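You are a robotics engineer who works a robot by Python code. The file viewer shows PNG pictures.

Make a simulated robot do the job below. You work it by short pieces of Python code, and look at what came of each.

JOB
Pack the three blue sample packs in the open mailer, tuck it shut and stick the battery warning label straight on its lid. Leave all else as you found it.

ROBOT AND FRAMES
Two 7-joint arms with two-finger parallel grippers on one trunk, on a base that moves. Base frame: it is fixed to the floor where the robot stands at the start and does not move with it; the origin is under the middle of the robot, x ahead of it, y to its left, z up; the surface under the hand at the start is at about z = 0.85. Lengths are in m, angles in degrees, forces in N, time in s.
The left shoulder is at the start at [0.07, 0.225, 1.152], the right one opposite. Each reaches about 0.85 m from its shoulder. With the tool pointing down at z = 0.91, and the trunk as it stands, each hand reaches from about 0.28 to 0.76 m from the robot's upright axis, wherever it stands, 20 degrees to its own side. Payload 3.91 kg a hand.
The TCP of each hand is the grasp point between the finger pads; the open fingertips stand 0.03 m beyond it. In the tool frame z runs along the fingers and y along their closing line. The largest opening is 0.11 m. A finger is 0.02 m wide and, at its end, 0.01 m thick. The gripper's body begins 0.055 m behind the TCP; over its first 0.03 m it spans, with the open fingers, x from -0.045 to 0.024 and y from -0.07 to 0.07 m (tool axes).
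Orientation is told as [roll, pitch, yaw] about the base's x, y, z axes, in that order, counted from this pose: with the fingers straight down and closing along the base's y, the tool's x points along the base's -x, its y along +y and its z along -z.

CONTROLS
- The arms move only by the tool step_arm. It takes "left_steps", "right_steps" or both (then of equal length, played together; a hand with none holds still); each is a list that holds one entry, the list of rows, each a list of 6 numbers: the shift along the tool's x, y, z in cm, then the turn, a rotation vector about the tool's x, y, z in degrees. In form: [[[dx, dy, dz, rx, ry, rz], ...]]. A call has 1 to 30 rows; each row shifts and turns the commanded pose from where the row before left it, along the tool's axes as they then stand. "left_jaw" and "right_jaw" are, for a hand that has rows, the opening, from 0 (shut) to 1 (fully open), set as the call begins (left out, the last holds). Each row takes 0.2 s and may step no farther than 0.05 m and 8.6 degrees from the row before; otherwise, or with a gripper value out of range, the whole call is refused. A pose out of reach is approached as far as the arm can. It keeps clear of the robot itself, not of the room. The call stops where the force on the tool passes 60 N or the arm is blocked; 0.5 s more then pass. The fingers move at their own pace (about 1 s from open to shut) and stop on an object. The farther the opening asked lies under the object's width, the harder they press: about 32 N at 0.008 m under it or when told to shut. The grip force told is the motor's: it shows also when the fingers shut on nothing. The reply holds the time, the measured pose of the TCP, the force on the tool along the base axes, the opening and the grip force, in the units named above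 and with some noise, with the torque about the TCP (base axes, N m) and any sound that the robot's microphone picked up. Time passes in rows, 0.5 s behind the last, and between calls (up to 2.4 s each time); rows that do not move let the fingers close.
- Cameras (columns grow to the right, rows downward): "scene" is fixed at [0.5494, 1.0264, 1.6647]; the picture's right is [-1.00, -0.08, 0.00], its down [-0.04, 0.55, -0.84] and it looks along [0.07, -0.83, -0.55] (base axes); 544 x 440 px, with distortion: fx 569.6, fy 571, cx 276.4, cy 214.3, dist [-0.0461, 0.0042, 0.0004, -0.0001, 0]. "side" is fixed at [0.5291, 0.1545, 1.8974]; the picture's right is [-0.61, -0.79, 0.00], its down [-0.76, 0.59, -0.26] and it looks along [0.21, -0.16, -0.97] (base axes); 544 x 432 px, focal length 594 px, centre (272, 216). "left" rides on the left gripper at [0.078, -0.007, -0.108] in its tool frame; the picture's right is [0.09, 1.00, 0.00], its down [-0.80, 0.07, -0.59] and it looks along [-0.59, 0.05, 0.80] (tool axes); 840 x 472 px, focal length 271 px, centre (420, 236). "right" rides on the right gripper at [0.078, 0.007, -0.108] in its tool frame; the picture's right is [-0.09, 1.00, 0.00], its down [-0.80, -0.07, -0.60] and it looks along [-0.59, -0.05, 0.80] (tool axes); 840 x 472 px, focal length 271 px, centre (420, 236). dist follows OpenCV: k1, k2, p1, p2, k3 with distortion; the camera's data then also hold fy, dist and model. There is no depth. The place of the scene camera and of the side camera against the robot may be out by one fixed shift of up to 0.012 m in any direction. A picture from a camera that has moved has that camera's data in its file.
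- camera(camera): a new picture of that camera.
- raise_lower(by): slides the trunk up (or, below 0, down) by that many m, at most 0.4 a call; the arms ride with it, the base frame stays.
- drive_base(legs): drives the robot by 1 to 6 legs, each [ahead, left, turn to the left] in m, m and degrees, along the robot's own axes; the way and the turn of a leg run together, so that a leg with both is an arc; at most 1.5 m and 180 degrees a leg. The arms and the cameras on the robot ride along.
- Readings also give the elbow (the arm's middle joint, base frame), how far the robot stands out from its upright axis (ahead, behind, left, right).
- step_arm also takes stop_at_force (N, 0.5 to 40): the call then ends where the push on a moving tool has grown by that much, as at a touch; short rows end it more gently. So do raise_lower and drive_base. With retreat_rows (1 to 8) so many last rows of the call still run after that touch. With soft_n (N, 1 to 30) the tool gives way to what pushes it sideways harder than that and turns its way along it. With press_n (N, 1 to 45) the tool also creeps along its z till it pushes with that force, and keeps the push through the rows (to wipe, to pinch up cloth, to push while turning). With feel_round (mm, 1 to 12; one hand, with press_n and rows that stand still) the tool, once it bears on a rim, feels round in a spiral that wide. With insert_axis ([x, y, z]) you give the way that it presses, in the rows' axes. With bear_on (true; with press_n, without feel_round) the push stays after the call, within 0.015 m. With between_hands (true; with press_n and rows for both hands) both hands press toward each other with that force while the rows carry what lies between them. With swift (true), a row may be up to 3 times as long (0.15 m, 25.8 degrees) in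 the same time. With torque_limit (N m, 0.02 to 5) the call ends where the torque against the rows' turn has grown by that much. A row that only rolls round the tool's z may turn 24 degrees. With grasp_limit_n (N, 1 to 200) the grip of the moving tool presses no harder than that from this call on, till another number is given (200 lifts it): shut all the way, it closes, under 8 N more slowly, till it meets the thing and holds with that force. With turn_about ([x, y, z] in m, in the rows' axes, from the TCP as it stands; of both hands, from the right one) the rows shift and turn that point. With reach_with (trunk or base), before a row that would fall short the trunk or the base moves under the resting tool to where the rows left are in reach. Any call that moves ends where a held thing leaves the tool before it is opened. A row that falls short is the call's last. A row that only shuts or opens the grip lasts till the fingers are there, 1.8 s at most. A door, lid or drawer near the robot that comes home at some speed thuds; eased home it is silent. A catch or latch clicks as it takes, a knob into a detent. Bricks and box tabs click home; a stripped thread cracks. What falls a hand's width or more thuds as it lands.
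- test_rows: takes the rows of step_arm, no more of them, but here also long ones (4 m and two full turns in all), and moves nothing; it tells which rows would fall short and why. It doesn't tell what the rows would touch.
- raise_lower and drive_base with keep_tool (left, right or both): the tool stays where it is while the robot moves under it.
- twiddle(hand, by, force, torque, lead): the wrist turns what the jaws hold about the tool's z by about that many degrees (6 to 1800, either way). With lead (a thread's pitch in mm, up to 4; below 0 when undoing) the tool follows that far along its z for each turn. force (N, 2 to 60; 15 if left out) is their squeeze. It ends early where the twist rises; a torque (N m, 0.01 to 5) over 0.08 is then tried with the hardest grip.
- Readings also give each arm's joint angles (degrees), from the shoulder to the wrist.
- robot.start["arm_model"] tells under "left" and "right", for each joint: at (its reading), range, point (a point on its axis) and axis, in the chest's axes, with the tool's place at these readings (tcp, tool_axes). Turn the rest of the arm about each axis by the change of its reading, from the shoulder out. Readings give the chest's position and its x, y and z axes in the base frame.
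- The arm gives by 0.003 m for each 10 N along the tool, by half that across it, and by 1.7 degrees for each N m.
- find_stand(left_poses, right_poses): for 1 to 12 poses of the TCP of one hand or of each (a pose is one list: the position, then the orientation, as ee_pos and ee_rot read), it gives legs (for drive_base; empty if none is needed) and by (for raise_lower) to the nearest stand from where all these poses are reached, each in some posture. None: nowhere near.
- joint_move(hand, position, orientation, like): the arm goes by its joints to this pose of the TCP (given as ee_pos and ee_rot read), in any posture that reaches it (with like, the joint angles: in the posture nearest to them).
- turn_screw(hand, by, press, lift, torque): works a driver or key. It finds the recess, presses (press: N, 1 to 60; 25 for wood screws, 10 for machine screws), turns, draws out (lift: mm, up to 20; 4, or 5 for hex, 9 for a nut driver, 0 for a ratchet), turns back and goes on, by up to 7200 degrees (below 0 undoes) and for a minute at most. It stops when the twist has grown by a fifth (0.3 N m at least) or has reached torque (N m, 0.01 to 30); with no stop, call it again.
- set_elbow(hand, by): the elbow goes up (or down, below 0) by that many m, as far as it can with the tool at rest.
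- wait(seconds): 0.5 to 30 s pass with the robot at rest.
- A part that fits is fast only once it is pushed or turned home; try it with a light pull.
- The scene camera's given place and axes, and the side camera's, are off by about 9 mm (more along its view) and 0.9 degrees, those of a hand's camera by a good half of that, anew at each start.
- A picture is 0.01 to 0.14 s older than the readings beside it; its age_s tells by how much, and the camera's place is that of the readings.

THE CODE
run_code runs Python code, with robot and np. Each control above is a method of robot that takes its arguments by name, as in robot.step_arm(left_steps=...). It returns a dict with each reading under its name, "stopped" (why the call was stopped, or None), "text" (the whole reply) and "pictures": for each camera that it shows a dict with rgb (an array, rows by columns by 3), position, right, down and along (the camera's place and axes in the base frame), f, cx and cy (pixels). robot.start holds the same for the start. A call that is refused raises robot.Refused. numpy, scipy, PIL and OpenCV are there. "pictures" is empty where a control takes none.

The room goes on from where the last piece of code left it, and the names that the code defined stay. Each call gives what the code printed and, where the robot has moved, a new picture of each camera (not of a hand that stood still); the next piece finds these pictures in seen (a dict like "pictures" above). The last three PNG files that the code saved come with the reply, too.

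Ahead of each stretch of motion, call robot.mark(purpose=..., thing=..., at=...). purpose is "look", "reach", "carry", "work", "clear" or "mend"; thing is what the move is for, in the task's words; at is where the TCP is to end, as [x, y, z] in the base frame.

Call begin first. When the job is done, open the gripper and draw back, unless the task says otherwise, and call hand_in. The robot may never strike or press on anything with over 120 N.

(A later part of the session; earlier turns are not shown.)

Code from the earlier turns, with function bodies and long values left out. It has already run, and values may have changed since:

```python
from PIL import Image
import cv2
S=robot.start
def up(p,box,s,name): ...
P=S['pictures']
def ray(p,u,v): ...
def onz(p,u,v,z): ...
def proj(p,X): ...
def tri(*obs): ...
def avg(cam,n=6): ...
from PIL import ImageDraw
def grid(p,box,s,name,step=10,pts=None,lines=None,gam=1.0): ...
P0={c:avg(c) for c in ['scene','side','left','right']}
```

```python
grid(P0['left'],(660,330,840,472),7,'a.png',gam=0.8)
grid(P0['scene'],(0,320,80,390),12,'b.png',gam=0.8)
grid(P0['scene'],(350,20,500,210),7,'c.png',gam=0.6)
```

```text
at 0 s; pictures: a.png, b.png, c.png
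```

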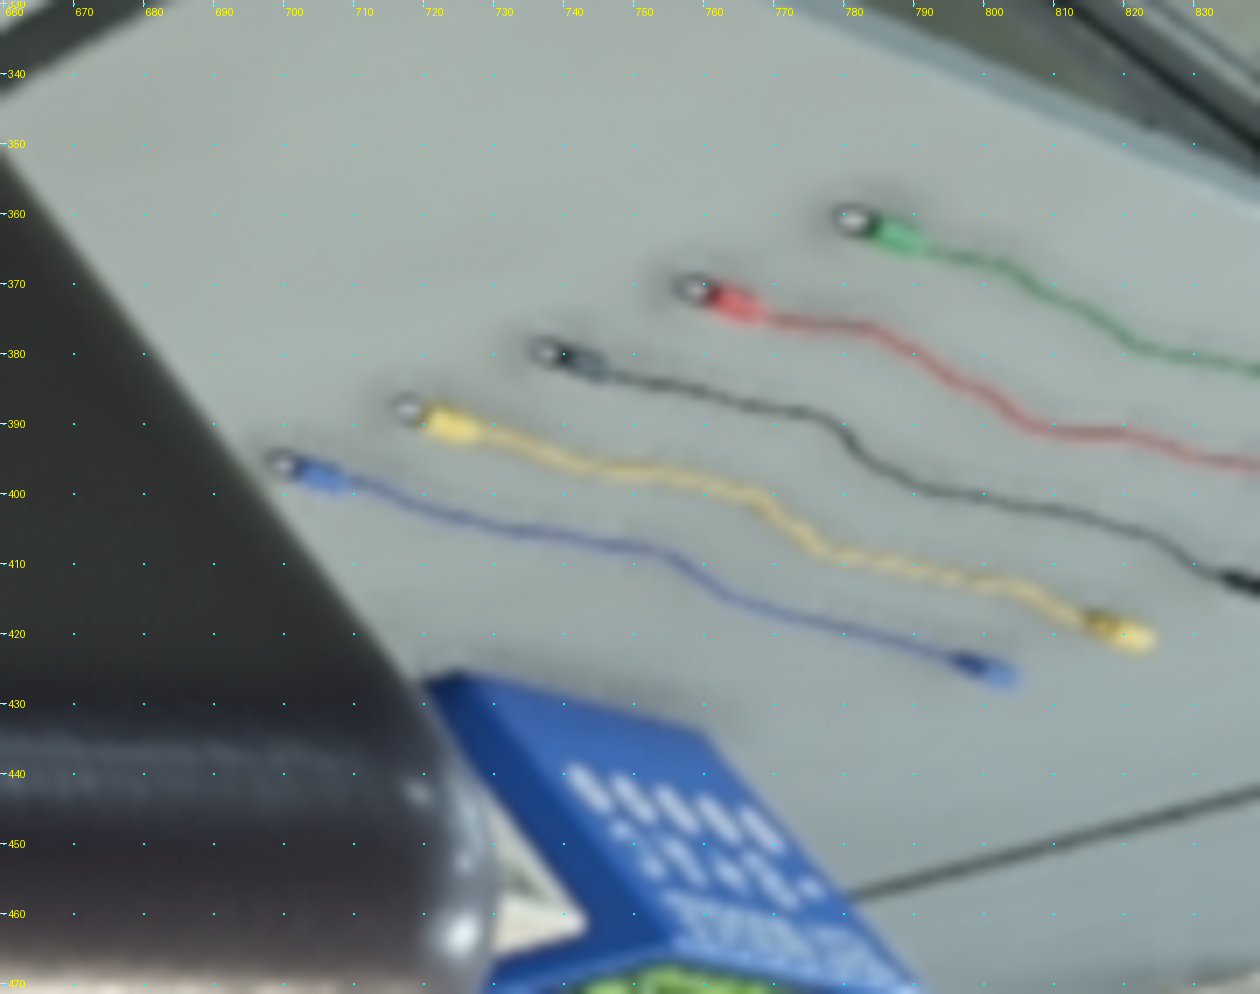

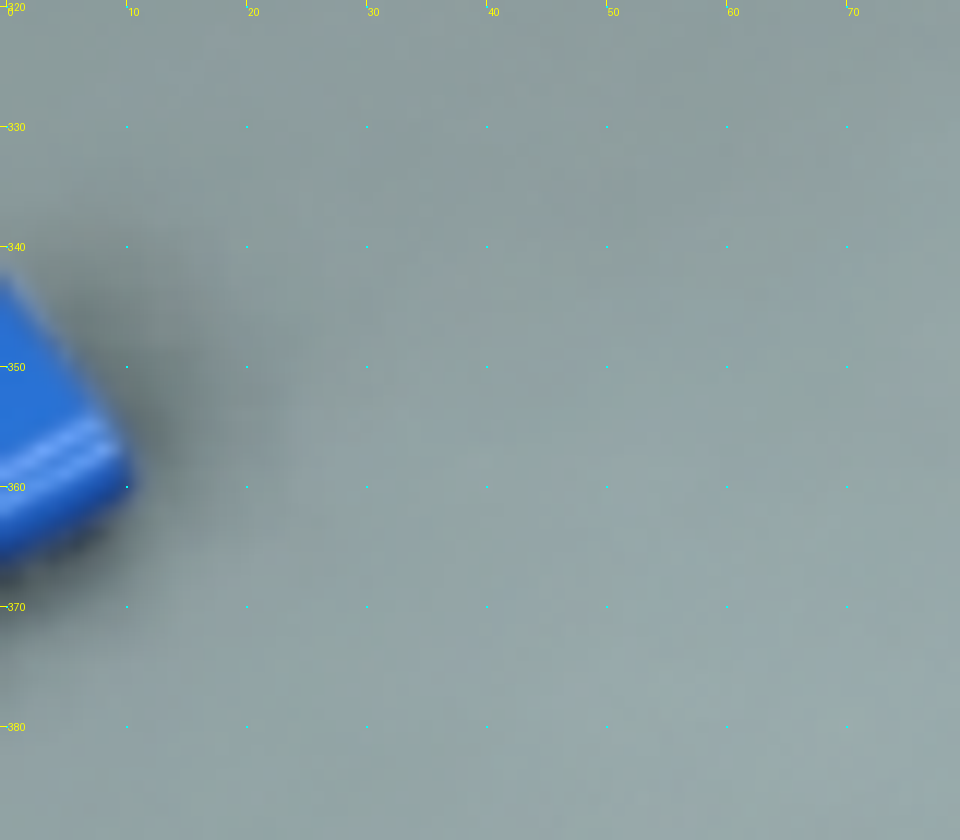

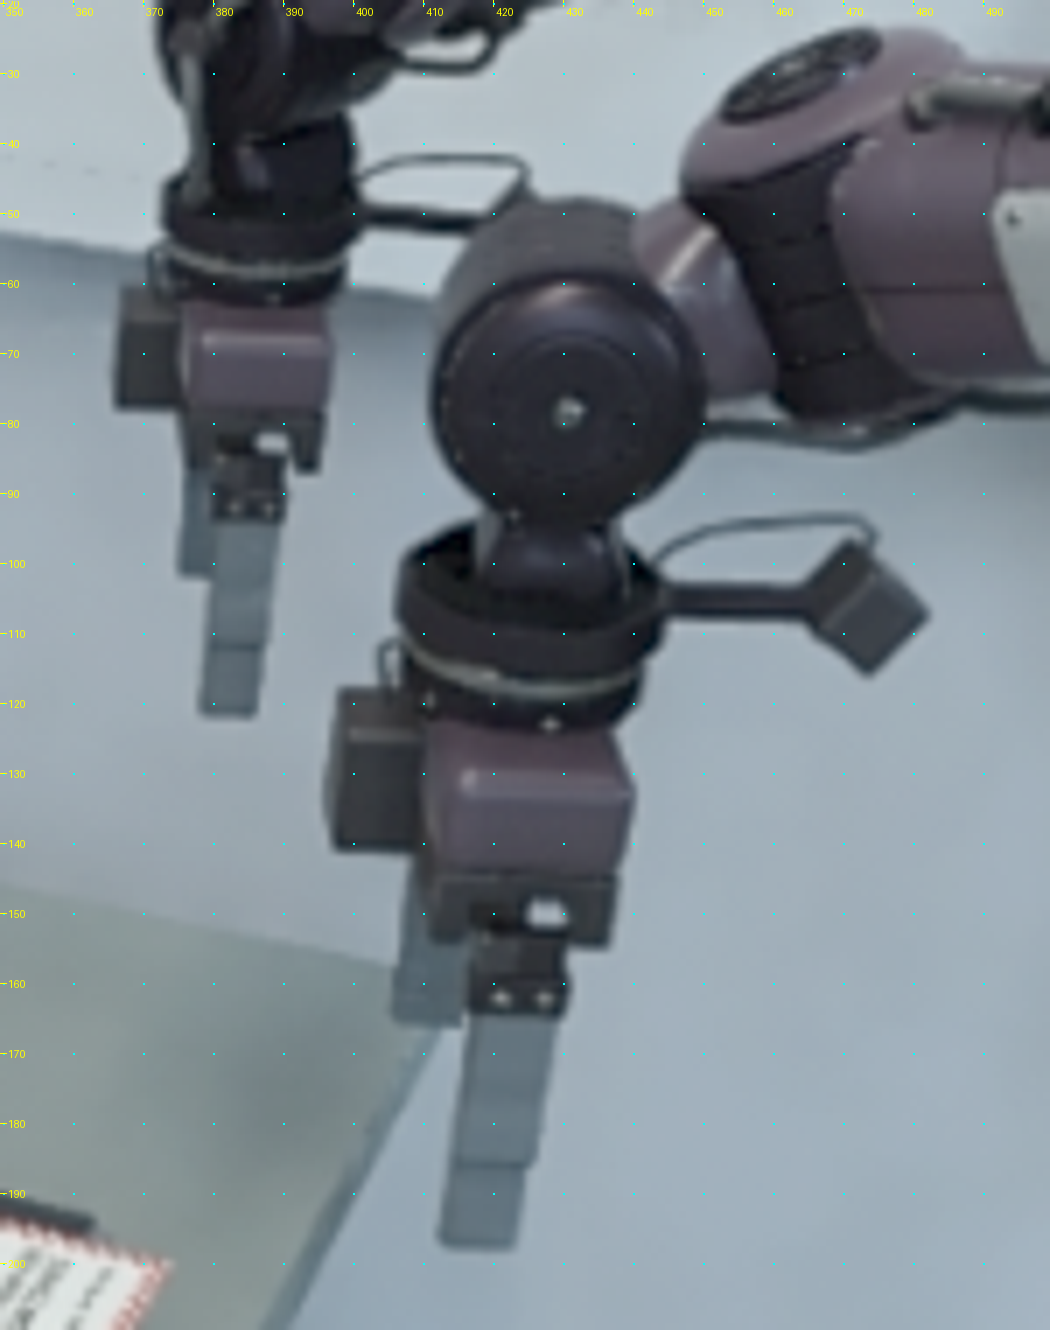

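```python
from scipy.spatial.transform import Rotation as Rot
from scipy.optimize import least_squares
R0=np.diag([-1.,1,-1])
def Rm(rpy): return Rot.from_euler('xyz',rpy,degrees=True).as_matrix()@R0
def rpy_of(R): return Rot.from_matrix(R@R0.T).as_euler('xyz',degrees=True)
def pose(r,h): return np.array(r[h+'_ee_pos'],float),Rm(r[h+'_ee_rot'])
for h in ['left','right']:
    P0[h]['tool']=pose(S,h)
for c in P0: P0[c]['name']=c
obs={
 'lab_fr':[('scene',374,199.7),('side',444.8,327),('right',614.5,121),('left',265,155.5)],
 'lab_fl':[('scene',363.5,217.2),('side',401,341.3),('right',678.5,142.7),('left',331.3,181.8)],
 'lab_bl':[('scene',316.3,204.3),('side',376,273.5),('left',310.5,248.8)],
 'lab_br':[('scene',328.8,188),('side',419.8,259.8)],
 'box_flt':[('scene',285.3,281),('side',216.3,359.2),('right',826.5,254.3)],
 'box_frt':[('scene',327.5,218),('side',355.3,311.5),('left',354.5,241)],
 'box_flb':[('scene',284.7,313.3),('right',764,220),('left',485.5,255.8)],
 'box_blt':[('scene',216.5,260.5),('side',190.5,270)],
 'earL':[('scene',196.3,232),('side',138.5,269),('right',836.5,403)],
 'earR':[('scene',278.3,148.5),('side',368.5,195.3)],
 'disp_br':[('scene',322,183),('side',424.8,242.3)],
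 'disp_bl':[('scene',302.5,207.5),('side',359.5,262.5)],
 'disp_flb':[('scene',344.5,243.3),('side',373.8,329),('left',350,185.5)],
 'card_r':[('scene',197.7,200),('side',304.8,122.3)],
 'pk_a':[('scene',199.5,173.7),('side',344.2,80.2)],
 'pk_b':[('scene',195.3,179.5),('side',329.7,86.5)],
}
for k,o in obs.items(): print(k,*tri(*[(P0[c],u,v) for c,u,v in o]))
for h in ['left','right']:
    p,R=pose(S,h)
    for sy in (1,-1):
        print(h,sy,proj(P0['scene'],[p+R@np.array([sx*.01,sy*.055+(.01 if sy>0 else 0),.03]) for sx in (1,-1)]).round(1).tolist(),
              proj(P0[h],[p+R@np.array([sx*.01,sy*.055,.03]) for sx in (1,-1)]).round(1).tolist())
print('pack3',onz(P0['scene'],10,359,0.86))
print('packs',onz(P0['side'],332.7,75.3,0.87),onz(P0['side'],340.3,158.5,0.87))
print('card',onz(P0['side'],92,191,0.85),onz(P0['scene'],94,303,0.85),tri((P0['side'],14,47),(P0['scene'],5,179)))
print('edge',onz(P0['side'],150,431,0.85),onz(P0['side'],543,301,0.85),onz(P0['scene'],267,439,0.85),onz(P0['scene'],413,160,0.85),onz(P0['scene'],205,118,0.85))
grid(P0['left'],(160,150,680,350),3,'a.png',gam=0.6,step=20)
grid(P0['right'],(130,150,700,370),3,'b.png',gam=0.6,step=20)
```

```text
lab_fr [ 0.4136 -0.1158  0.9447] [0.018, 0.0108, 0.0108, 0.012]
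lab_fl [ 0.44   -0.0457  0.943 ] [0.0156, 0.0096, 0.01, 0.0101]
lab_bl [ 0.5445 -0.0772  0.9558] [0.0123, 0.0092, 0.0145]
lab_br [ 0.5223 -0.1374  0.9793] [0.005, 0.005]
box_flt [0.5994 0.1959 0.9541] [0.011, 0.0112, 0.0101]
box_frt [ 0.5185 -0.0128  0.964 ] [0.0108, 0.0097, 0.0129]
box_flb [0.5943 0.1889 0.8721] [0.0072, 0.0023, 0.0067]
box_blt [0.7352 0.1569 0.9784] [0.0005, 0.0005]
earL [0.7601 0.2051 1.064 ] [0.0121, 0.0093, 0.0112]
earR [ 0.638  -0.1047  1.0948] [0.0034, 0.0034]
disp_br [ 0.5386 -0.163   0.9775] [0.005, 0.005]
disp_bl [ 0.5793 -0.0619  0.97  ] [0.0031, 0.0031]
disp_flb [ 0.4769 -0.0302  0.8896] [0.0072, 0.0093, 0.0105]
card_r [ 0.8405 -0.1607  0.9158] [0.0003, 0.0003]
pk_a [ 0.8548 -0.2616  0.934 ] [0.0009, 0.0009]
pk_b [ 0.8611 -0.2339  0.9322] [0.0015, 0.0015]
left 1 [[415.7, 212.5], [404.8, 212.0]] [[516.0, 193.3], [506.4, 222.2]]
left -1 [[408.3, 180.4], [398.4, 180.0]] [[321.2, 177.8], [325.6, 208.9]]
right 1 [[379.3, 136.0], [371.0, 135.7]] [[514.7, 183.0], [510.7, 213.7]]
right -1 [[375.9, 116.1], [368.1, 115.8]] [[320.5, 198.7], [330.5, 227.2]]
pack3 [1.1052 0.3348 0.86  ]
packs [ 0.8989 -0.2785  0.87  ] [ 0.7589 -0.1822  0.87  ]
card [0.9949 0.2151 0.85  ] [1.0054 0.1595 0.85  ] (array([1.1132, 0.1685, 1.1496]), [0.0039, 0.0039])
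edge [0.5843 0.3687 0.85  ] [ 0.339  -0.3014  0.85  ] [0.6099 0.4564 0.85  ] [ 0.2543 -0.5457  0.85  ] [ 0.9463 -0.806   0.85  ]
at 0 s; pictures: a.png, b.png
```

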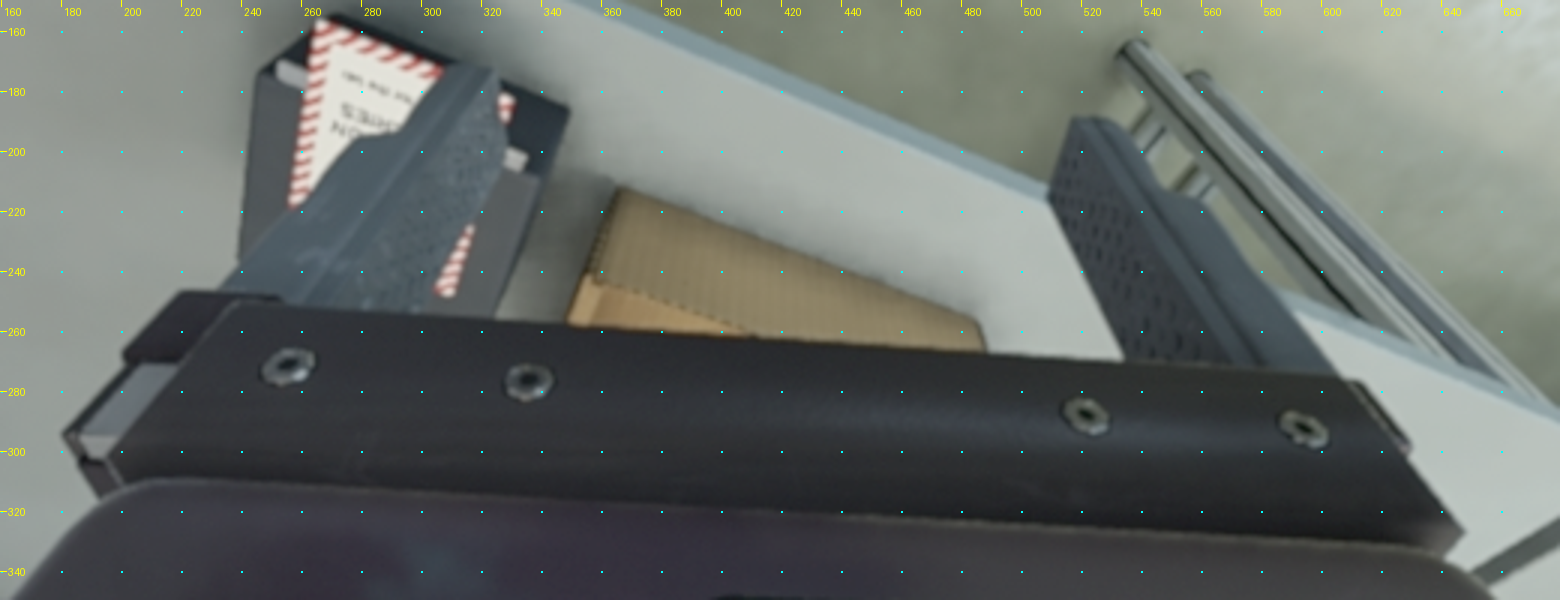

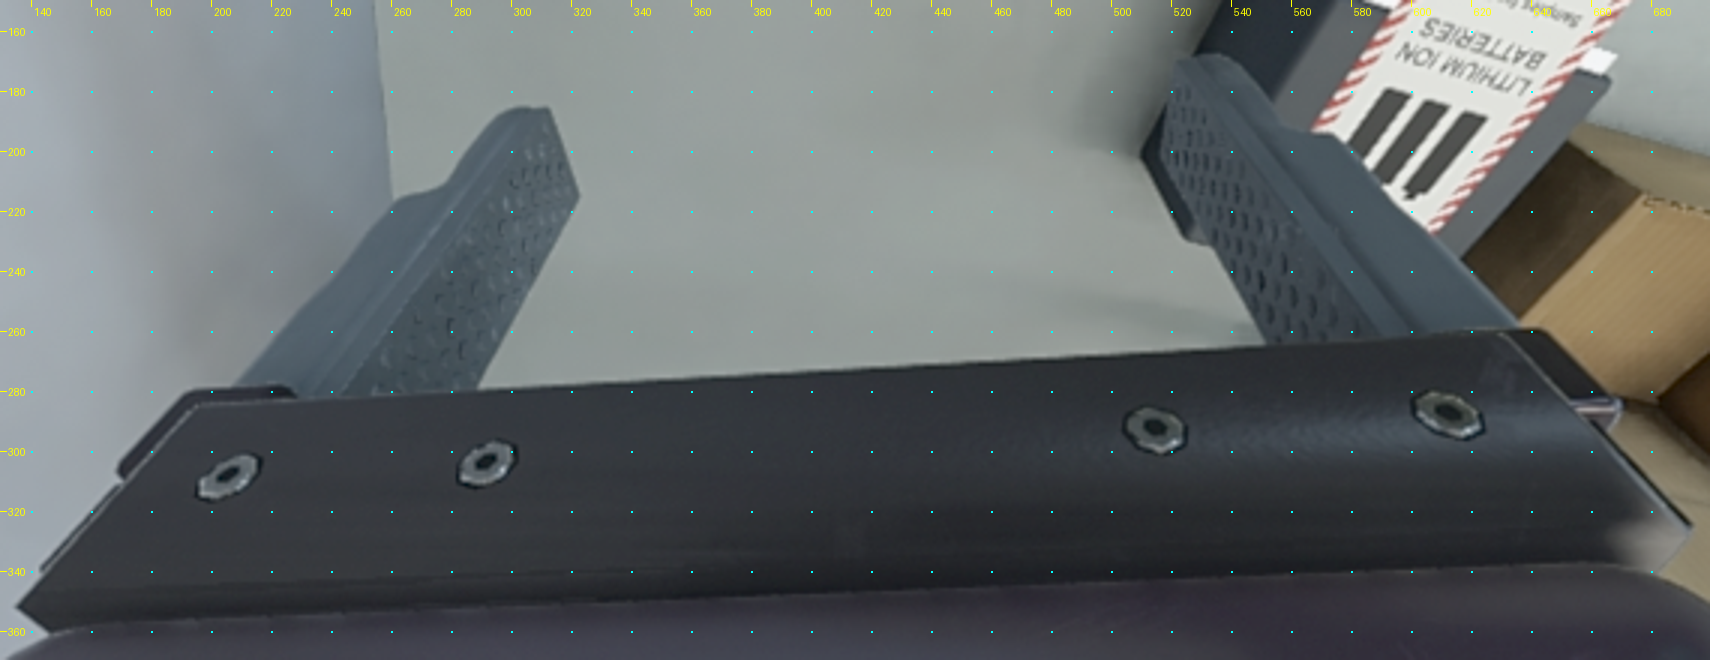

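```python
CAMS=['scene','side','left','right']
CAL={c:np.zeros(6) for c in CAMS}
def fix(p,cal=None):
    cal=CAL if cal is None else cal
    e=cal[p['name']]; q=dict(p)
    A=np.stack([p['right'],p['down'],p['along']],1).astype(float)
    U,_,Vt=np.linalg.svd(A); A=U@Vt
    q['position']=np.array(p['position'])+A@e[:3]
    B=A@Rot.from_rotvec(e[3:]).as_matrix()
    q['right'],q['down'],q['along']=B[:,0],B[:,1],B[:,2]
    return q
OBS=[(k,P0[c],u,v) for k,o in obs.items() for c,u,v in o]
OBS+= [('card_l',P0['side'],92,191),('card_l',P0['scene'],94,303),('card_t',P0['side'],14,47),('card_t',P0['scene'],5,179),
       ('box_frb',P0['left'],365,211),('disp_frb',P0['left'],271,153.5),('disp_frb',P0['right'],549,128)]
def tp(h,pic,v): 
    p,R=pic[h]['tool'] if isinstance(pic,dict) and h in pic else pic; return p+R@np.array(v)
KN=[(tp('left',P0,[-.01,.063,.03]),P0['scene'],412,197.7),(tp('left',P0,[.01,.063,.03]),P0['scene'],423,197.7),
    (tp('left',P0,[-.01,-.055,.03]),P0['scene'],405.3,165.7),(tp('left',P0,[.01,-.055,.03]),P0['scene'],415.5,166),
    (tp('right',P0,[-.01,.063,.03]),P0['scene'],377.8,121.7),(tp('right',P0,[.01,.063,.03]),P0['scene'],386,122),
    (tp('right',P0,[-.01,-.055,.03]),P0['scene'],375,101.7)]
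for h,L in {'left':[(517,188.5),(508.5,215.5),(323.5,172),(329,201)],'right':[(521.5,169.5),(516,201),(312.5,185.5),(322.7,215)]}.items():
    for (sx,sy),(u,v) in zip([(1,1),(-1,1),(1,-1),(-1,-1)],L): KN.append((tp(h,P0,[.01*sx,.055*sy,.03]),P0[h],u,v))
SCR={'left':[(255.6,271.3),(335.5,276.3),(521.3,287.7),(594,292.3)],'right':[(205.7,308),(291.7,303.7),(514.5,292.3),(612.5,287.3)]}
def cons(X,zt):
    r=[]
    for k in ['box_flb','box_frb','disp_flb','disp_frb']: r.append((X[k][2]-zt)/.001)
    for k in ['card_l','card_r']: r.append((X[k][2]-zt-.002)/.002)
    for k in ['lab_fl','lab_bl','lab_br']: r.append((X[k][2]-X['lab_fr'][2])/.001)
    for k in ['box_frt','box_blt']: r.append((X[k][2]-X['box_flt'][2])/.001)
    r+=list((X['box_flt']-X['box_flb'])[:2]/.002)+list((X['box_frt']-X['box_frb'])[:2]/.002)
    r.append((X['pk_a'][2]-X['pk_b'][2])/.001); r.append((X['disp_br'][2]-X['disp_bl'][2])/.001)
    r.append((zt-ZT[0])/ZT[1])
    for f in EXTRA: r+=f(X,zt)
    return r
ZT=[.85,.01]; EXTRA=[]
def ba(verbose=True):
    global CAL,PT,zt
    names=sorted({o[0] for o in OBS})
    X0=[]
    for n in names:
        o=[(fix(p),u,v) for k,p,u,v in OBS if k==n]
        X0.append(tri(*o)[0] if len(o)>1 else onz(*o[0],.85))
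    x0=np.concatenate([np.concatenate([CAL[c] for c in CAMS]),[.85,.024,.025,.046,-.062],np.ravel(X0)])
    def f(x):
        cal={c:x[6*i:6*i+6] for i,c in enumerate(CAMS)}; zt,xs,y1,y2,zs=x[24:29]
        X=dict(zip(names,x[29:].reshape(-1,3))); r=[]; cache={}
        def F(p):
            if id(p) not in cache: cache[id(p)]=fix(p,cal)
            return cache[id(p)]
        for k,p,u,v in OBS: r+=list((proj(F(p),X[k])[0]-[u,v])/.6)
        for Y,p,u,v in KN: r+=list((proj(F(p),Y)[0]-[u,v])/.7)
        for h in SCR:
            for y,uv in zip([-y2,-y1,y1,y2],SCR[h]): r+=list((proj(F(P0[h]),tp(h,P0,[xs,y,zs]))[0]-uv)/.6)
        r.append((xs-.024)/.003)
        for c in CAMS:
            s=(.009,.012) if c in('scene','side') else (.004,.007)
            r+=list(cal[c][:3]/s[0])+list(cal[c][3:]/s[1])
        return np.array(r+cons(X,zt))
    s=least_squares(f,x0,loss='soft_l1',x_scale=.01)
    CAL={c:s.x[6*i:6*i+6] for i,c in enumerate(CAMS)}; PT=dict(zip(names,s.x[29:].reshape(-1,3))); zt=s.x[24]
    sd=np.sqrt(np.diag(np.linalg.pinv(s.jac.T@s.jac)))
    if verbose:
        print('cost',s.cost,'zt',zt,sd[24],s.x[25:29])
        for c in CAMS: print(c,CAL[c][:3],np.degrees(CAL[c][3:]))
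        for i,n in enumerate(names): print(n,PT[n],sd[29+3*i:32+3*i])
        res=s.fun[:2*(len(OBS)+len(KN))].reshape(-1,2)*.6
        for o,e in zip(OBS+KN,res):
            if np.abs(e).max()>1.2: print('big',o[0],o[1]['name'],e)
ba()
```

```text
cost 31.4147168745692 zt 0.8514308439097731 0.0015830560173487748 [ 0.0234  0.0249  0.0453 -0.0627]
scene [-0.0033  0.0073  0.0023] [-1.1186 -0.4848 -0.2447]
side [0.0015 0.0006 0.0005] [0.4567 0.0275 0.3579]
left [-0.0012  0.0039 -0.0022] [-0.0225 -0.1204 -0.0313]
right [0.0004 0.0052 0.0104] [-0.2245  0.0852 -0.4102]
box_blt [0.7509 0.1508 0.9342] [0.0022 0.0018 0.0016]
box_flb [0.61   0.203  0.8524] [0.0017 0.0018 0.0017]
box_flt [0.6099 0.2018 0.9341] [0.0016 0.0017 0.0014]
box_frb [ 0.5326 -0.0182  0.8515] [0.0017 0.0012 0.0018]
box_frt [ 0.5316 -0.0188  0.9341] [0.0012 0.001  0.0014]
card_l [1.0019 0.2076 0.8516] [0.0035 0.0026 0.0027]
card_r [ 0.8659 -0.1889  0.8534] [0.0027 0.0027 0.0023]
card_t [1.145  0.1608 1.1113] [0.0039 0.0026 0.0031]
disp_bl [ 0.5897 -0.0787  0.9203] [0.0015 0.0017 0.0025]
disp_br [ 0.5478 -0.1882  0.9206] [0.0014 0.0019 0.0025]
disp_flb [ 0.4889 -0.0392  0.8514] [0.0013 0.0011 0.0016]
disp_frb [ 0.4475 -0.1488  0.851 ] [0.0014 0.0009 0.0016]
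earL [0.7716 0.2099 1.0465] [0.002  0.0018 0.0018]
earR [ 0.6514 -0.1261  1.046 ] [0.0015 0.0018 0.0023]
lab_bl [ 0.5588 -0.0871  0.9238] [0.0013 0.0012 0.0014]
lab_br [ 0.5306 -0.1606  0.9236] [0.0013 0.0015 0.0014]
lab_fl [ 0.4502 -0.0463  0.9227] [0.0009 0.0009 0.0011]
lab_fr [ 0.4231 -0.1185  0.9232] [0.0009 0.0007 0.001 ]
pk_a [ 0.883  -0.2995  0.8668] [0.0028 0.0035 0.0034]
pk_b [ 0.8893 -0.2689  0.8668] [0.0029 0.0034 0.0034]
big box_flb left [1.6757 0.134 ]
big [0.361  0.1144 1.0884] left [ 0.3022 -1.2315]
big [0.361  0.0044 1.0882] left [ 1.6482 -0.3494]
big [0.381  0.0044 1.0882] left [0.3956 1.4676]
big [ 0.4199 -0.2532  1.0682] right [0.1195 1.3242]
at 0 s; pictures: none, as the robot has not moved
```

```python
ZT=[.85,.002]; ba(False)
C={c:fix(P0[c]) for c in CAMS}
vv=(PT['box_flt']-PT['box_frt']); vv[2]=0; print(np.linalg.norm(vv)); vv/=np.linalg.norm(vv); uu=np.array([vv[1],-vv[0],0])
O=(PT['box_flt']+PT['box_frt'])/2; O[2]=0
YAW=np.degrees(np.arctan2(uu[1],uu[0])); print(O,YAW,zt)
RB=np.stack([uu,vv,[0,0,1]],1)
def B(X): return (np.array(X)-O)@RB
def W(u,v=None,z=None): 
    q=np.array([u,v,z]) if v is not None else np.array(u)
    return O+q@RB.T
for k in PT: print(k,B(PT[k]))
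def onpl(p,u,v,X0,n):
    o,d=ray(p,u,v); return o+d*((X0-o)@n)/(d@n)
print('lid corners')
for a,b in [((216.5,196),(185,248.5)),((263.5,150.5),(322.5,204.5)),((222,256),(196,268)),((265,207),(319,228.5)),((197.7,252.5),(145.5,275)),((278.3,168),(363.7,205.5))]:
    X,e=tri((C['scene'],*a),(C['side'],*b)); print(B(X),e)
X,e=tri((C['scene'],216,196),(C['side'],184,249),(C['right'],825.5,426.5)); print(B(X),e)
print('packs')
for L in [[(321,70),(335.3,64.3),(344.2,80.2),(329.7,86.5)],[(329,151.7),(344.3,147),(351.7,164.7),(336,170)],[(310.5,72),(342.5,58.5),(354.5,81),(321.5,94)],[(317.7,152.5),(352,141),(362.5,165.5),(327,177.5)]]:
    Q=np.array([B(onz(C['side'],*q,.869)) for q in L]); print(Q[:,:2].round(4).tolist(),Q.mean(0),np.degrees(np.arctan2(*(Q[0]+Q[1]-Q[2]-Q[3])[1::-1])),np.degrees(np.arctan2(*(Q[0]-Q[1]-Q[2]+Q[3])[1::-1]))-90)
print('pack3',[B(onz(C['scene'],*q)) for q in [(0,342,.869),(8,354,.869),(0,358.5,.869),(10.7,359.5,.859),(0,366,.856)]])
print('edge',[B(onz(C[c],*q,.85)) for c,q in [('side',(150,431)),('side',(543,301)),('scene',(267,439)),('scene',(413,160)),('scene',(205,118)),('left',(715,305))]])
print('legs',[B(onz(C['left'],*q,0)) for q in [(287,42),(537,166)]], 'base front',onz(C['left'],420,22,.2),onz(C['scene'],407,410,.25))
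print('chest',onpl(C['scene'],510,200,np.zeros(3),np.array([0,1,0])),onpl(C['scene'],530,245,np.zeros(3),np.array([0,1,0])))
pl,Rl=P0['left']['tool']
print('hand',[((onpl(C['scene'],*q,pl,np.array([0,1,0]))-pl)@Rl).round(3) for q in [(473.5,116),(482,107),(471,96),(464,106),(406,105),(444,107),(411,70),(450,70),(396,130)]])
# rectify card
src=np.float32([(14,47),(280,-30),(304.8,122.3),(92,191)])
n=np.cross(PT['card_r']-PT['card_l'],PT['card_t']-PT['card_l'])
ex=PT['card_r']-PT['card_l']; ey=PT['card_l']-PT['card_t']
Wd,Hd=int(np.linalg.norm(ex)*3200),int(np.linalg.norm(ey)*3200)
g=np.stack(np.meshgrid(np.arange(Wd)/Wd,np.arange(Hd)/Hd),-1).reshape(-1,2)
uv=proj(C['side'],PT['card_t']+g[:,:1]*ex+g[:,1:]*ey).reshape(Hd,Wd,2).astype(np.float32)
Image.fromarray(cv2.remap(C['side']['rgb'],uv[...,0],uv[...,1],cv2.INTER_CUBIC)).save('a.png')
def ortho(p,X0,ex,ey,w,h,res,name=None,step=.01):
    Wd,Hd=int(w*res),int(h*res)
    g=np.stack(np.meshgrid(np.arange(Wd)/res,np.arange(Hd)/res),-1).reshape(-1,2)
    uv=proj(p,X0+g[:,:1]*ex+g[:,1:]*ey).reshape(Hd,Wd,2).astype(np.float32)
    a=cv2.remap(p['rgb'],uv[...,0],uv[...,1],cv2.INTER_CUBIC)
    if name:
        b=a.copy(); k=int(round(step*res)); b[::k,::k]=(0,255,255); b[1::k,::k]=(0,255,255); b[::5*k,::4]=(255,255,0); b[::4,::5*k]=(255,255,0)
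        Image.fromarray(b).save(name)
    return a
_=ortho(C['scene'],W(.15,.2,1.2),-vv,np.array([0,0,-1.]),.4,.35,3000,'b.png')
```

```text
0.23425461620138532
[0.5709 0.0916 0.    ] -19.543839080511113 0.8509296256445674
box_blt [0.15   0.1162 0.9339]
box_flb [-0.0003  0.1182  0.852 ]
box_flt [0.     0.1171 0.9339]
box_frb [ 0.0007 -0.1163  0.851 ]
box_frt [ 0.     -0.1171  0.9338]
card_l [0.3677 0.2538 0.8511]
card_r [ 0.3722 -0.1657  0.8529]
card_t [0.5185 0.2575 1.111 ]
disp_bl [ 0.0748 -0.1542  0.92  ]
disp_br [ 0.0719 -0.2715  0.9203]
disp_flb [-0.0335 -0.1507  0.851 ]
disp_frb [-0.0358 -0.2678  0.8506]
earL [0.1497 0.1789 1.0462]
earR [ 0.1488 -0.1783  1.0458]
lab_bl [ 0.0484 -0.1724  0.9236]
lab_br [ 0.0465 -0.2511  0.9234]
lab_fl [-0.0676 -0.1703  0.9225]
lab_fr [-0.069  -0.2474  0.923 ]
pk_a [ 0.4253 -0.2643  0.8663]
pk_b [ 0.4211 -0.2333  0.8663]
lid corners
[0.1487 0.1036 1.0811] [0.0004, 0.0004]
[ 0.1491 -0.1022  1.0774] [0.0001, 0.0001]
[0.1465 0.1054 0.9398] [0.002, 0.002]
[ 0.1503 -0.1089  0.9268] [0.0004, 0.0004]
[0.1503 0.1789 0.9994] [0.0009, 0.0009]
[ 0.1483 -0.1782  0.9948] [0.0002, 0.0002]
[0.1487 0.1047 1.0801] [0.0013, 0.0007, 0.0013]
packs
[[0.4587, -0.2286], [0.4615, -0.259], [0.424, -0.2634], [0.4203, -0.2325]] [ 0.4411 -0.2459  0.869 ] 6.222077472010847 6.016517603782731
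[[0.2951, -0.1854], [0.2948, -0.2156], [0.2577, -0.2163], [0.2571, -0.1853]] [ 0.2762 -0.2007  0.869 ] 0.44862302265987863 0.25245049561532085
[[0.4611, -0.2079], [0.4689, -0.2766], [0.4161, -0.2816], [0.4104, -0.2122]] [ 0.4391 -0.2446  0.869 ] 5.102688205098781 5.559525926019958
[[0.3002, -0.165], [0.3015, -0.2334], [0.2499, -0.2346], [0.2487, -0.1647]] [ 0.2751 -0.1994  0.869 ] 0.4681933649887695 1.006120979572799
pack3 [array([0.4438, 0.4273, 0.869 ]), array([0.4076, 0.4427, 0.869 ]), array([0.4128, 0.457 , 0.869 ]), array([0.4024, 0.4449, 0.859 ]), array([0.4113, 0.4631, 0.856 ])]
edge [array([-0.0712,  0.2629,  0.85  ]), array([-0.0827, -0.4504,  0.85  ]), array([-0.0897,  0.389 ,  0.85  ]), array([-0.0857, -0.6156,  0.85  ]), array([ 0.6145, -0.6122,  0.85  ]), array([-0.0844,  0.6436,  0.85  ])]
legs [array([-0.0256, -0.5701,  0.    ]), array([-0.0234,  0.5816,  0.    ])] base front [0.2625 0.0487 0.2   ] [ 0.2648 -0.0436  0.25  ]
chest [0.1549 0.     1.0156] [0.0857 0.     0.9022]
hand [array([ 0.089,  0.   , -0.108]), array([ 0.101,  0.   , -0.126]), array([ 0.078,  0.   , -0.146]), array([ 0.069,  0.   , -0.127]), array([-0.034,  0.   , -0.125]), array([ 0.034,  0.   , -0.124]), array([-0.033,  0.   , -0.19 ]), array([ 0.034,  0.   , -0.192]), array([-0.046,  0.   , -0.075])]
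at 0 s; pictures: a.png, b.png
```

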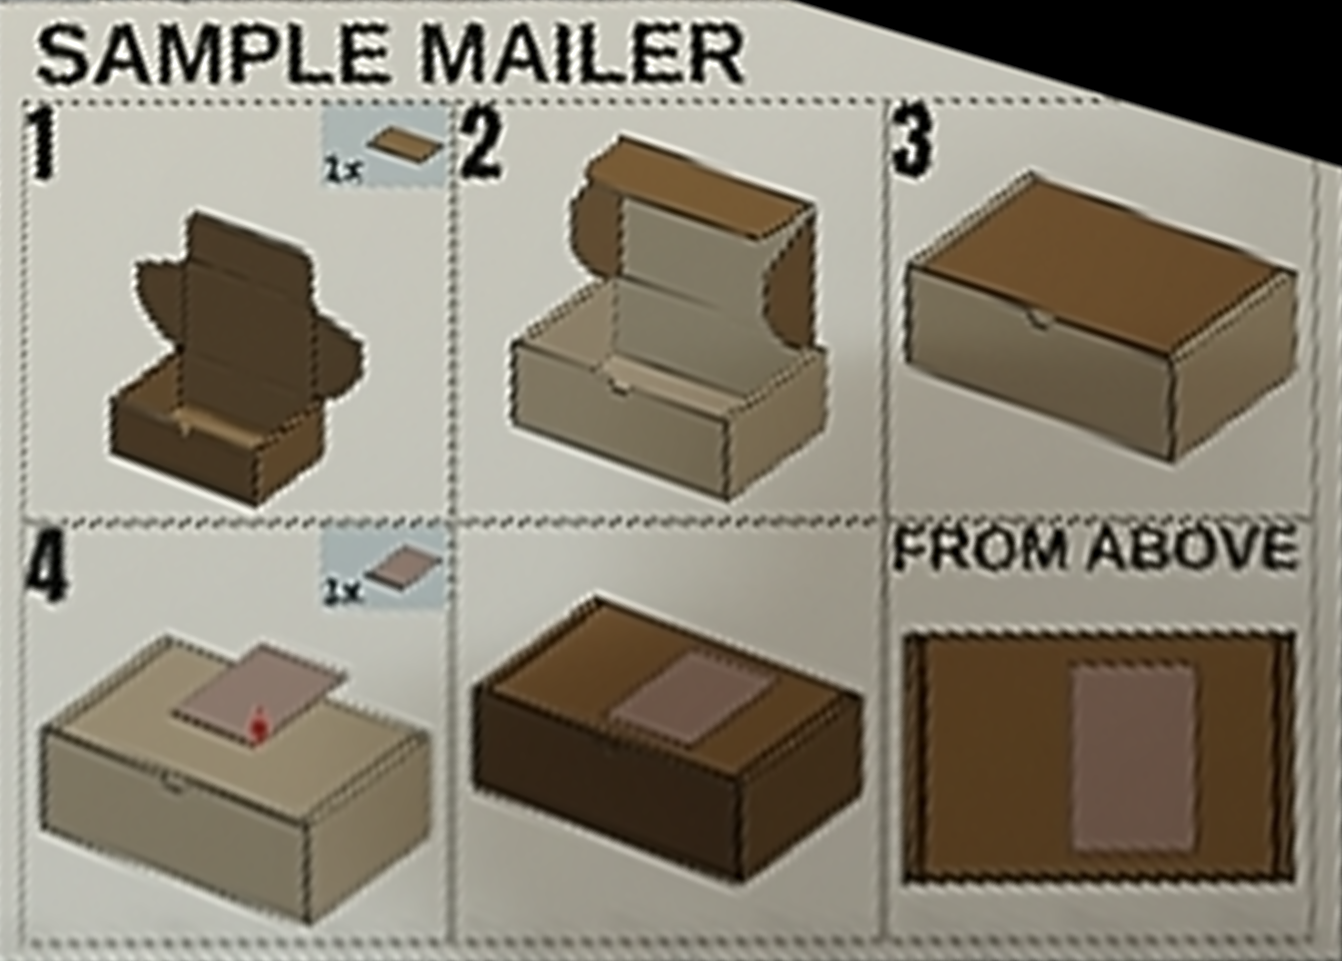

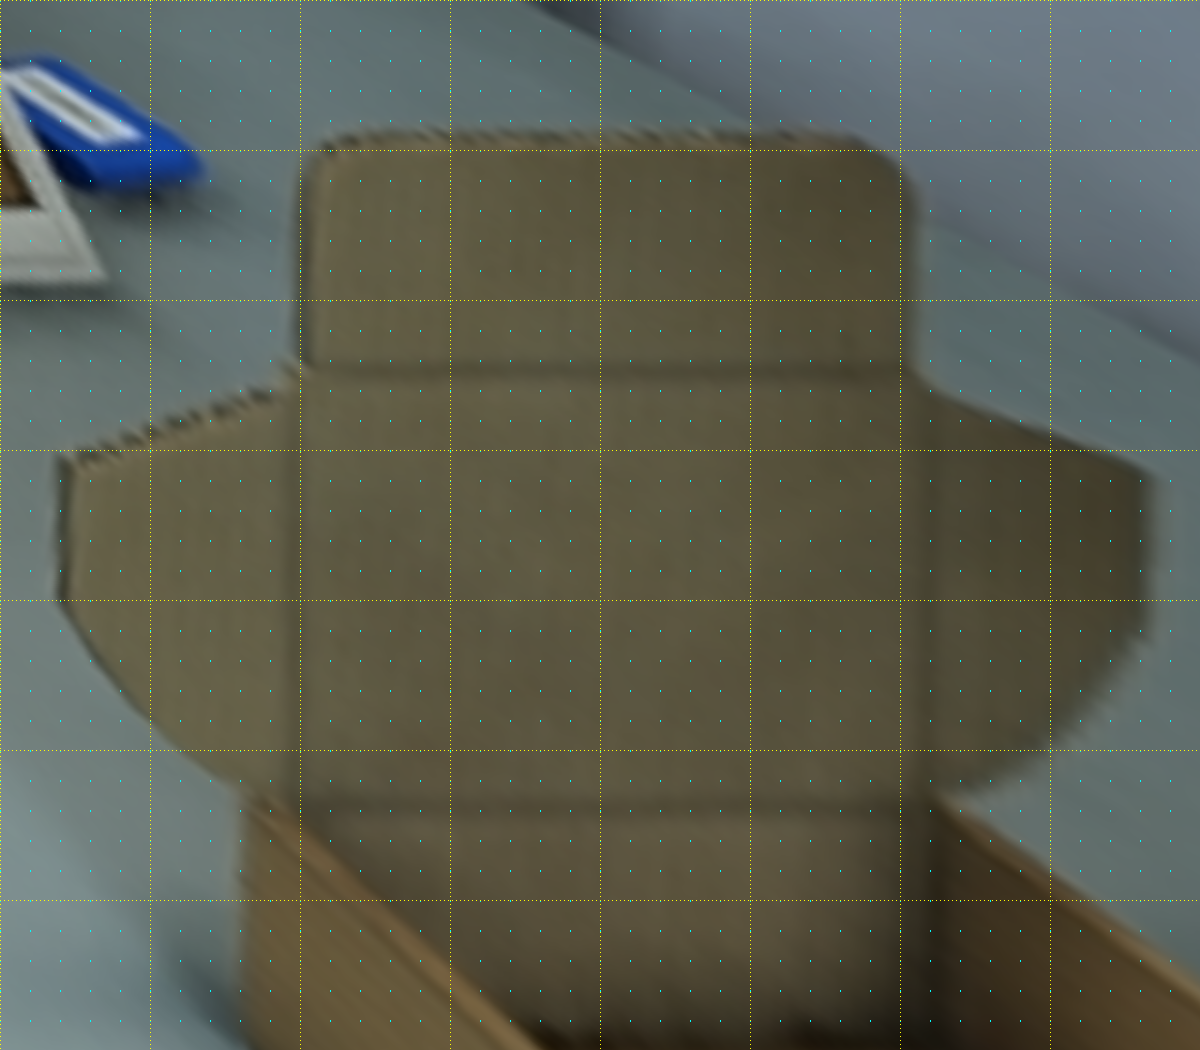

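```python
AM=S['arm_model']
def fk(h,q):
    m=AM[h]; R=np.eye(3); t=np.zeros(3); pts=[]; axs=[]
    for i in range(7):
        p=np.array(m['point'][i]); a=np.array(m['axis'][i]); a=a/np.linalg.norm(a)
        pts.append(R@p+t); axs.append(R@a)
        Ri=cv2.Rodrigues(a*np.radians(q[i]-m['at'][i]))[0]
        t=R@(p-Ri@p)+t; R=R@Ri
    return R@np.array(m['tcp'])+t, R@np.array(m['tool_axes']).T, np.array(pts), np.array(axs)
def ik(h,p,R,q0,w=0.002,qref=None):
    rg=np.array(AM[h]['range']); qref=rg.mean(1) if qref is None else np.array(qref); half=(rg[:,1]-rg[:,0])/2
    def f(q):
        a,b,_,_=fk(h,q); return np.concatenate([(a-p),.2*Rot.from_matrix(b@R.T).as_rotvec(),w*((q-rg.mean(1))/half)**3])
    s=least_squares(f,np.clip(q0,rg[:,0]+.1,rg[:,1]-.1),bounds=(rg[:,0],rg[:,1]),x_scale=50,max_nfev=60)
    return s.x,np.linalg.norm(s.fun[:6])
def iks(h,p,R,n=12):
    rg=np.array(AM[h]['range']); out=[]; rs=np.random.RandomState(0)
    for i in range(n):
        q,e=ik(h,p,R,AM[h]['at'] if i==0 else rs.uniform(rg[:,0],rg[:,1]))
        if e<.002 and not any(np.abs(q-o).max()<15 for o in out): out.append(q)
    return out
def frame(z,x):
    z=np.array(z,float); z/=np.linalg.norm(z); x=np.array(x,float); x-=z*(x@z); x/=np.linalg.norm(x); return np.stack([x,np.cross(z,x),z],1)
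def Rz(a): return Rot.from_euler('z',a,degrees=True).as_matrix()
def Ry(a): return Rot.from_euler('y',a,degrees=True).as_matrix()
def Rx(a): return Rot.from_euler('x',a,degrees=True).as_matrix()
def down(yaw=0,tilt=0): return Rz(yaw)@Ry(-tilt)@R0
def show(h,st,p,R,cz=1.152):
    pc=np.array(p)-[st[0]+.003,st[1],cz]
    sol=iks(h,pc,R)
    print(h,np.round(p,3),len(sol))
    for q in sol: print('    ',q.round(0),'elbow',fk(h,q)[2][3].round(2))
print(down(0,15)[:,2])
st=(-.28,.1)
show('right',st,(.433,-.247,.883),down(6,15))
show('left',st,(.433,.469,.883),down(-23,15))
show('right',st,(.09,-.04,.886),down(0,15))
show('right',st,(.09,.04,.886),down(0,15))
show('left',st,(.09,.04,.886),down(0,15))
show('left',st,(.04,.0,.886),down(0,15))
def wp(p,R): return list(W(p))+list(rpy_of(RB@R))
print(robot.find_stand(left_poses=[wp((.433,.469,.883),down(-23,15)),wp((.09,.04,.886),down(0,15))],right_poses=[wp((.433,-.247,.883),down(6,15)),wp((.09,-.04,.886),down(0,15))]))
```

```text
[ 0.2588  0.     -0.9659]
right [ 0.433 -0.247  0.883] 2
     [  94.   22. -120.   28.  -63.   26.   99.] elbow [ 0.35 -0.32  0.01]
     [ 59.  14.  12.  41. -45. -86.  22.] elbow [ 0.33 -0.3  -0.13]
left [0.433 0.469 0.883] 1
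     [ 66.  18.  11.  27. -52. -80.   8.] elbow [ 0.33  0.32 -0.1 ]
right [ 0.09  -0.04   0.886] 1
     [ 138.   23. -143.  137.  -42.   -3. -172.] elbow [ 0.26 -0.33  0.2 ]
right [0.09  0.04  0.886] 1
     [ 123.   17. -122.  129.  -59.   -3. -164.] elbow [ 0.32 -0.3   0.15]
left [0.09  0.04  0.886] 1
     [ 122.   -6. -116.  112.  -58.    6. -155.] elbow [0.32 0.18 0.15]
left [0.04  0.    0.886] 1
     [ 122.  -15. -111.  111.  -61.    7. -146.] elbow [0.31 0.13 0.15]
{'stopped': None, 'text': 'legs: [[0.525, 0.225, 0.0], [0.0, 0.0, -15.0]]\nby: 0.2', 'legs': [[0.525, 0.225, 0.0], [0.0, 0.0, -15.0]], 'by': 0.2, 'pictures': {}}
at 0 s; pictures: scene, side
```

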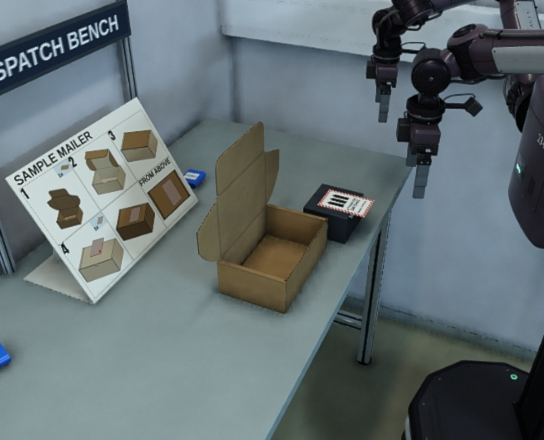

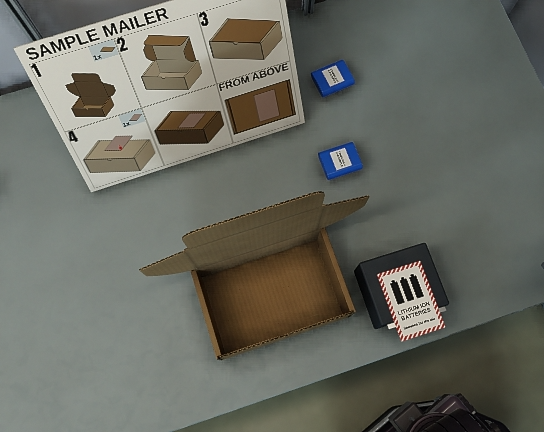

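```python
for h in ['left','right']:
    p,R,pts,ax=fk(h,np.zeros(7)); print(h,p,'\n',R.round(2),'\n',np.hstack([pts,ax]).round(3))
import time
t=time.time()
for cz in (1.25,1.35):
    print('cz',cz)
    st=(-.28,.1)
    show('right',st,(.433,-.247,.883),down(6,15),cz)
    show('right',st,(.27,-.2,.883),down(0,15),cz)
    show('right',st,(.09,-.04,.886),down(0,15),cz)
    show('right',st,(.04,-.04,1.0),down(0,15),cz)
    show('left',st,(.09,.04,.886),down(0,15),cz)
print(time.time()-t)
```

```text
left [ 0.0692  0.2254 -0.8499] 
 [[-1. -0.  0.]
 [-0.  1. -0.]
 [-0. -0. -1.]] 
 [[ 0.067  0.156  0.     0.    -1.     0.001]
 [ 0.067  0.226  0.     1.    -0.     0.003]
 [ 0.067  0.226 -0.09  -0.003  0.001  1.   ]
 [ 0.088  0.226 -0.3    0.    -1.     0.001]
 [ 0.068  0.226 -0.585  1.     0.     0.003]
 [ 0.069  0.226 -0.66   0.    -1.     0.001]
 [ 0.069  0.226 -0.715 -0.003  0.001  1.   ]]
right [ 0.0691 -0.2246 -0.8494] 
 [[-1. -0.  0.]
 [-0.  1. -0.]
 [-0. -0. -1.]] 
 [[ 0.067 -0.154  0.     0.    -1.     0.001]
 [ 0.067 -0.224  0.001 -1.     0.    -0.003]
 [ 0.067 -0.224 -0.089  0.003 -0.001 -1.   ]
 [ 0.087 -0.224 -0.299  0.    -1.     0.001]
 [ 0.068 -0.224 -0.584 -1.    -0.    -0.003]
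 [ 0.069 -0.224 -0.659  0.    -1.     0.001]
 [ 0.069 -0.224 -0.714  0.003 -0.001 -1.   ]]
cz 1.25
right [ 0.433 -0.247  0.883] 1
     [ 56.  16.   2.  30. -37. -69.  17.] elbow [ 0.32 -0.31 -0.14]
right [ 0.27  -0.2    0.883] 3
     [-66. 142.  28.  94. -33.   4. 144.] elbow [ 0.29 -0.4   0.08]
     [ 78.  55. -94.  89. -63. -15. 121.] elbow [ 0.25 -0.46 -0.04]
     [ 15.   3.   4.  94.  31. -95. -35.] elbow [ 0.17 -0.24 -0.28]
right [ 0.09  -0.04   0.886] 1
     [-12.  19. -28. 129.  22. -97.  12.] elbow [ 0.02 -0.31 -0.28]
right [ 0.04 -0.04  1.  ] 0
left [0.09  0.04  0.886] 2
     [ 102.   -8. -121.  104.  -60.   -9. -160.] elbow [0.36 0.17 0.05]
     [  14.    6.  -60.  108.   12. -103.   48.] elbow [ 0.15  0.24 -0.29]
cz 1.35
right [ 0.433 -0.247  0.883] 0
right [ 0.27  -0.2    0.883] 3
     [ 52.  49. -72.  76. -56. -25. 104.] elbow [ 0.24 -0.44 -0.13]
     [ 14.  12.   8.  78. -48. -74.  39.] elbow [ 0.16 -0.29 -0.28]
     [ 11.   2.  13.  83. -15. -79.   2.] elbow [ 0.14 -0.24 -0.29]
right [ 0.09  -0.04   0.886] 2
     [-14.  18. -17. 114. -39. -79.  63.] elbow [ 0.02 -0.31 -0.28]
     [-19.  14. -23. 116.  10. -80.  17.] elbow [-0.01 -0.29 -0.28]
right [ 0.04 -0.04  1.  ] 3
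     [ 112.   28. -137.  137.  -53.  -26. -172.] elbow [ 0.32 -0.35  0.09]
     [170. 145. 137. 138.  40. -98.  13.] elbow [ 0.04 -0.38 -0.25]
     [-22.  23. -26. 139.   9. -97.  25.] elbow [-0.02 -0.33 -0.27]
left [0.09  0.04  0.886] 3
     [  84.   -8. -126.   91.  -58.  -21. -171.] elbow [ 0.36  0.17 -0.04]
     [ 10.   8. -59.  96.  -0. -87.  60.] elbow [ 0.13  0.25 -0.29]
     [ 11.   5. -65.  94.  35. -87.  30.] elbow [ 0.13  0.24 -0.29]
4.286606311798096
at 0 s; pictures: none, as the robot has not moved
```

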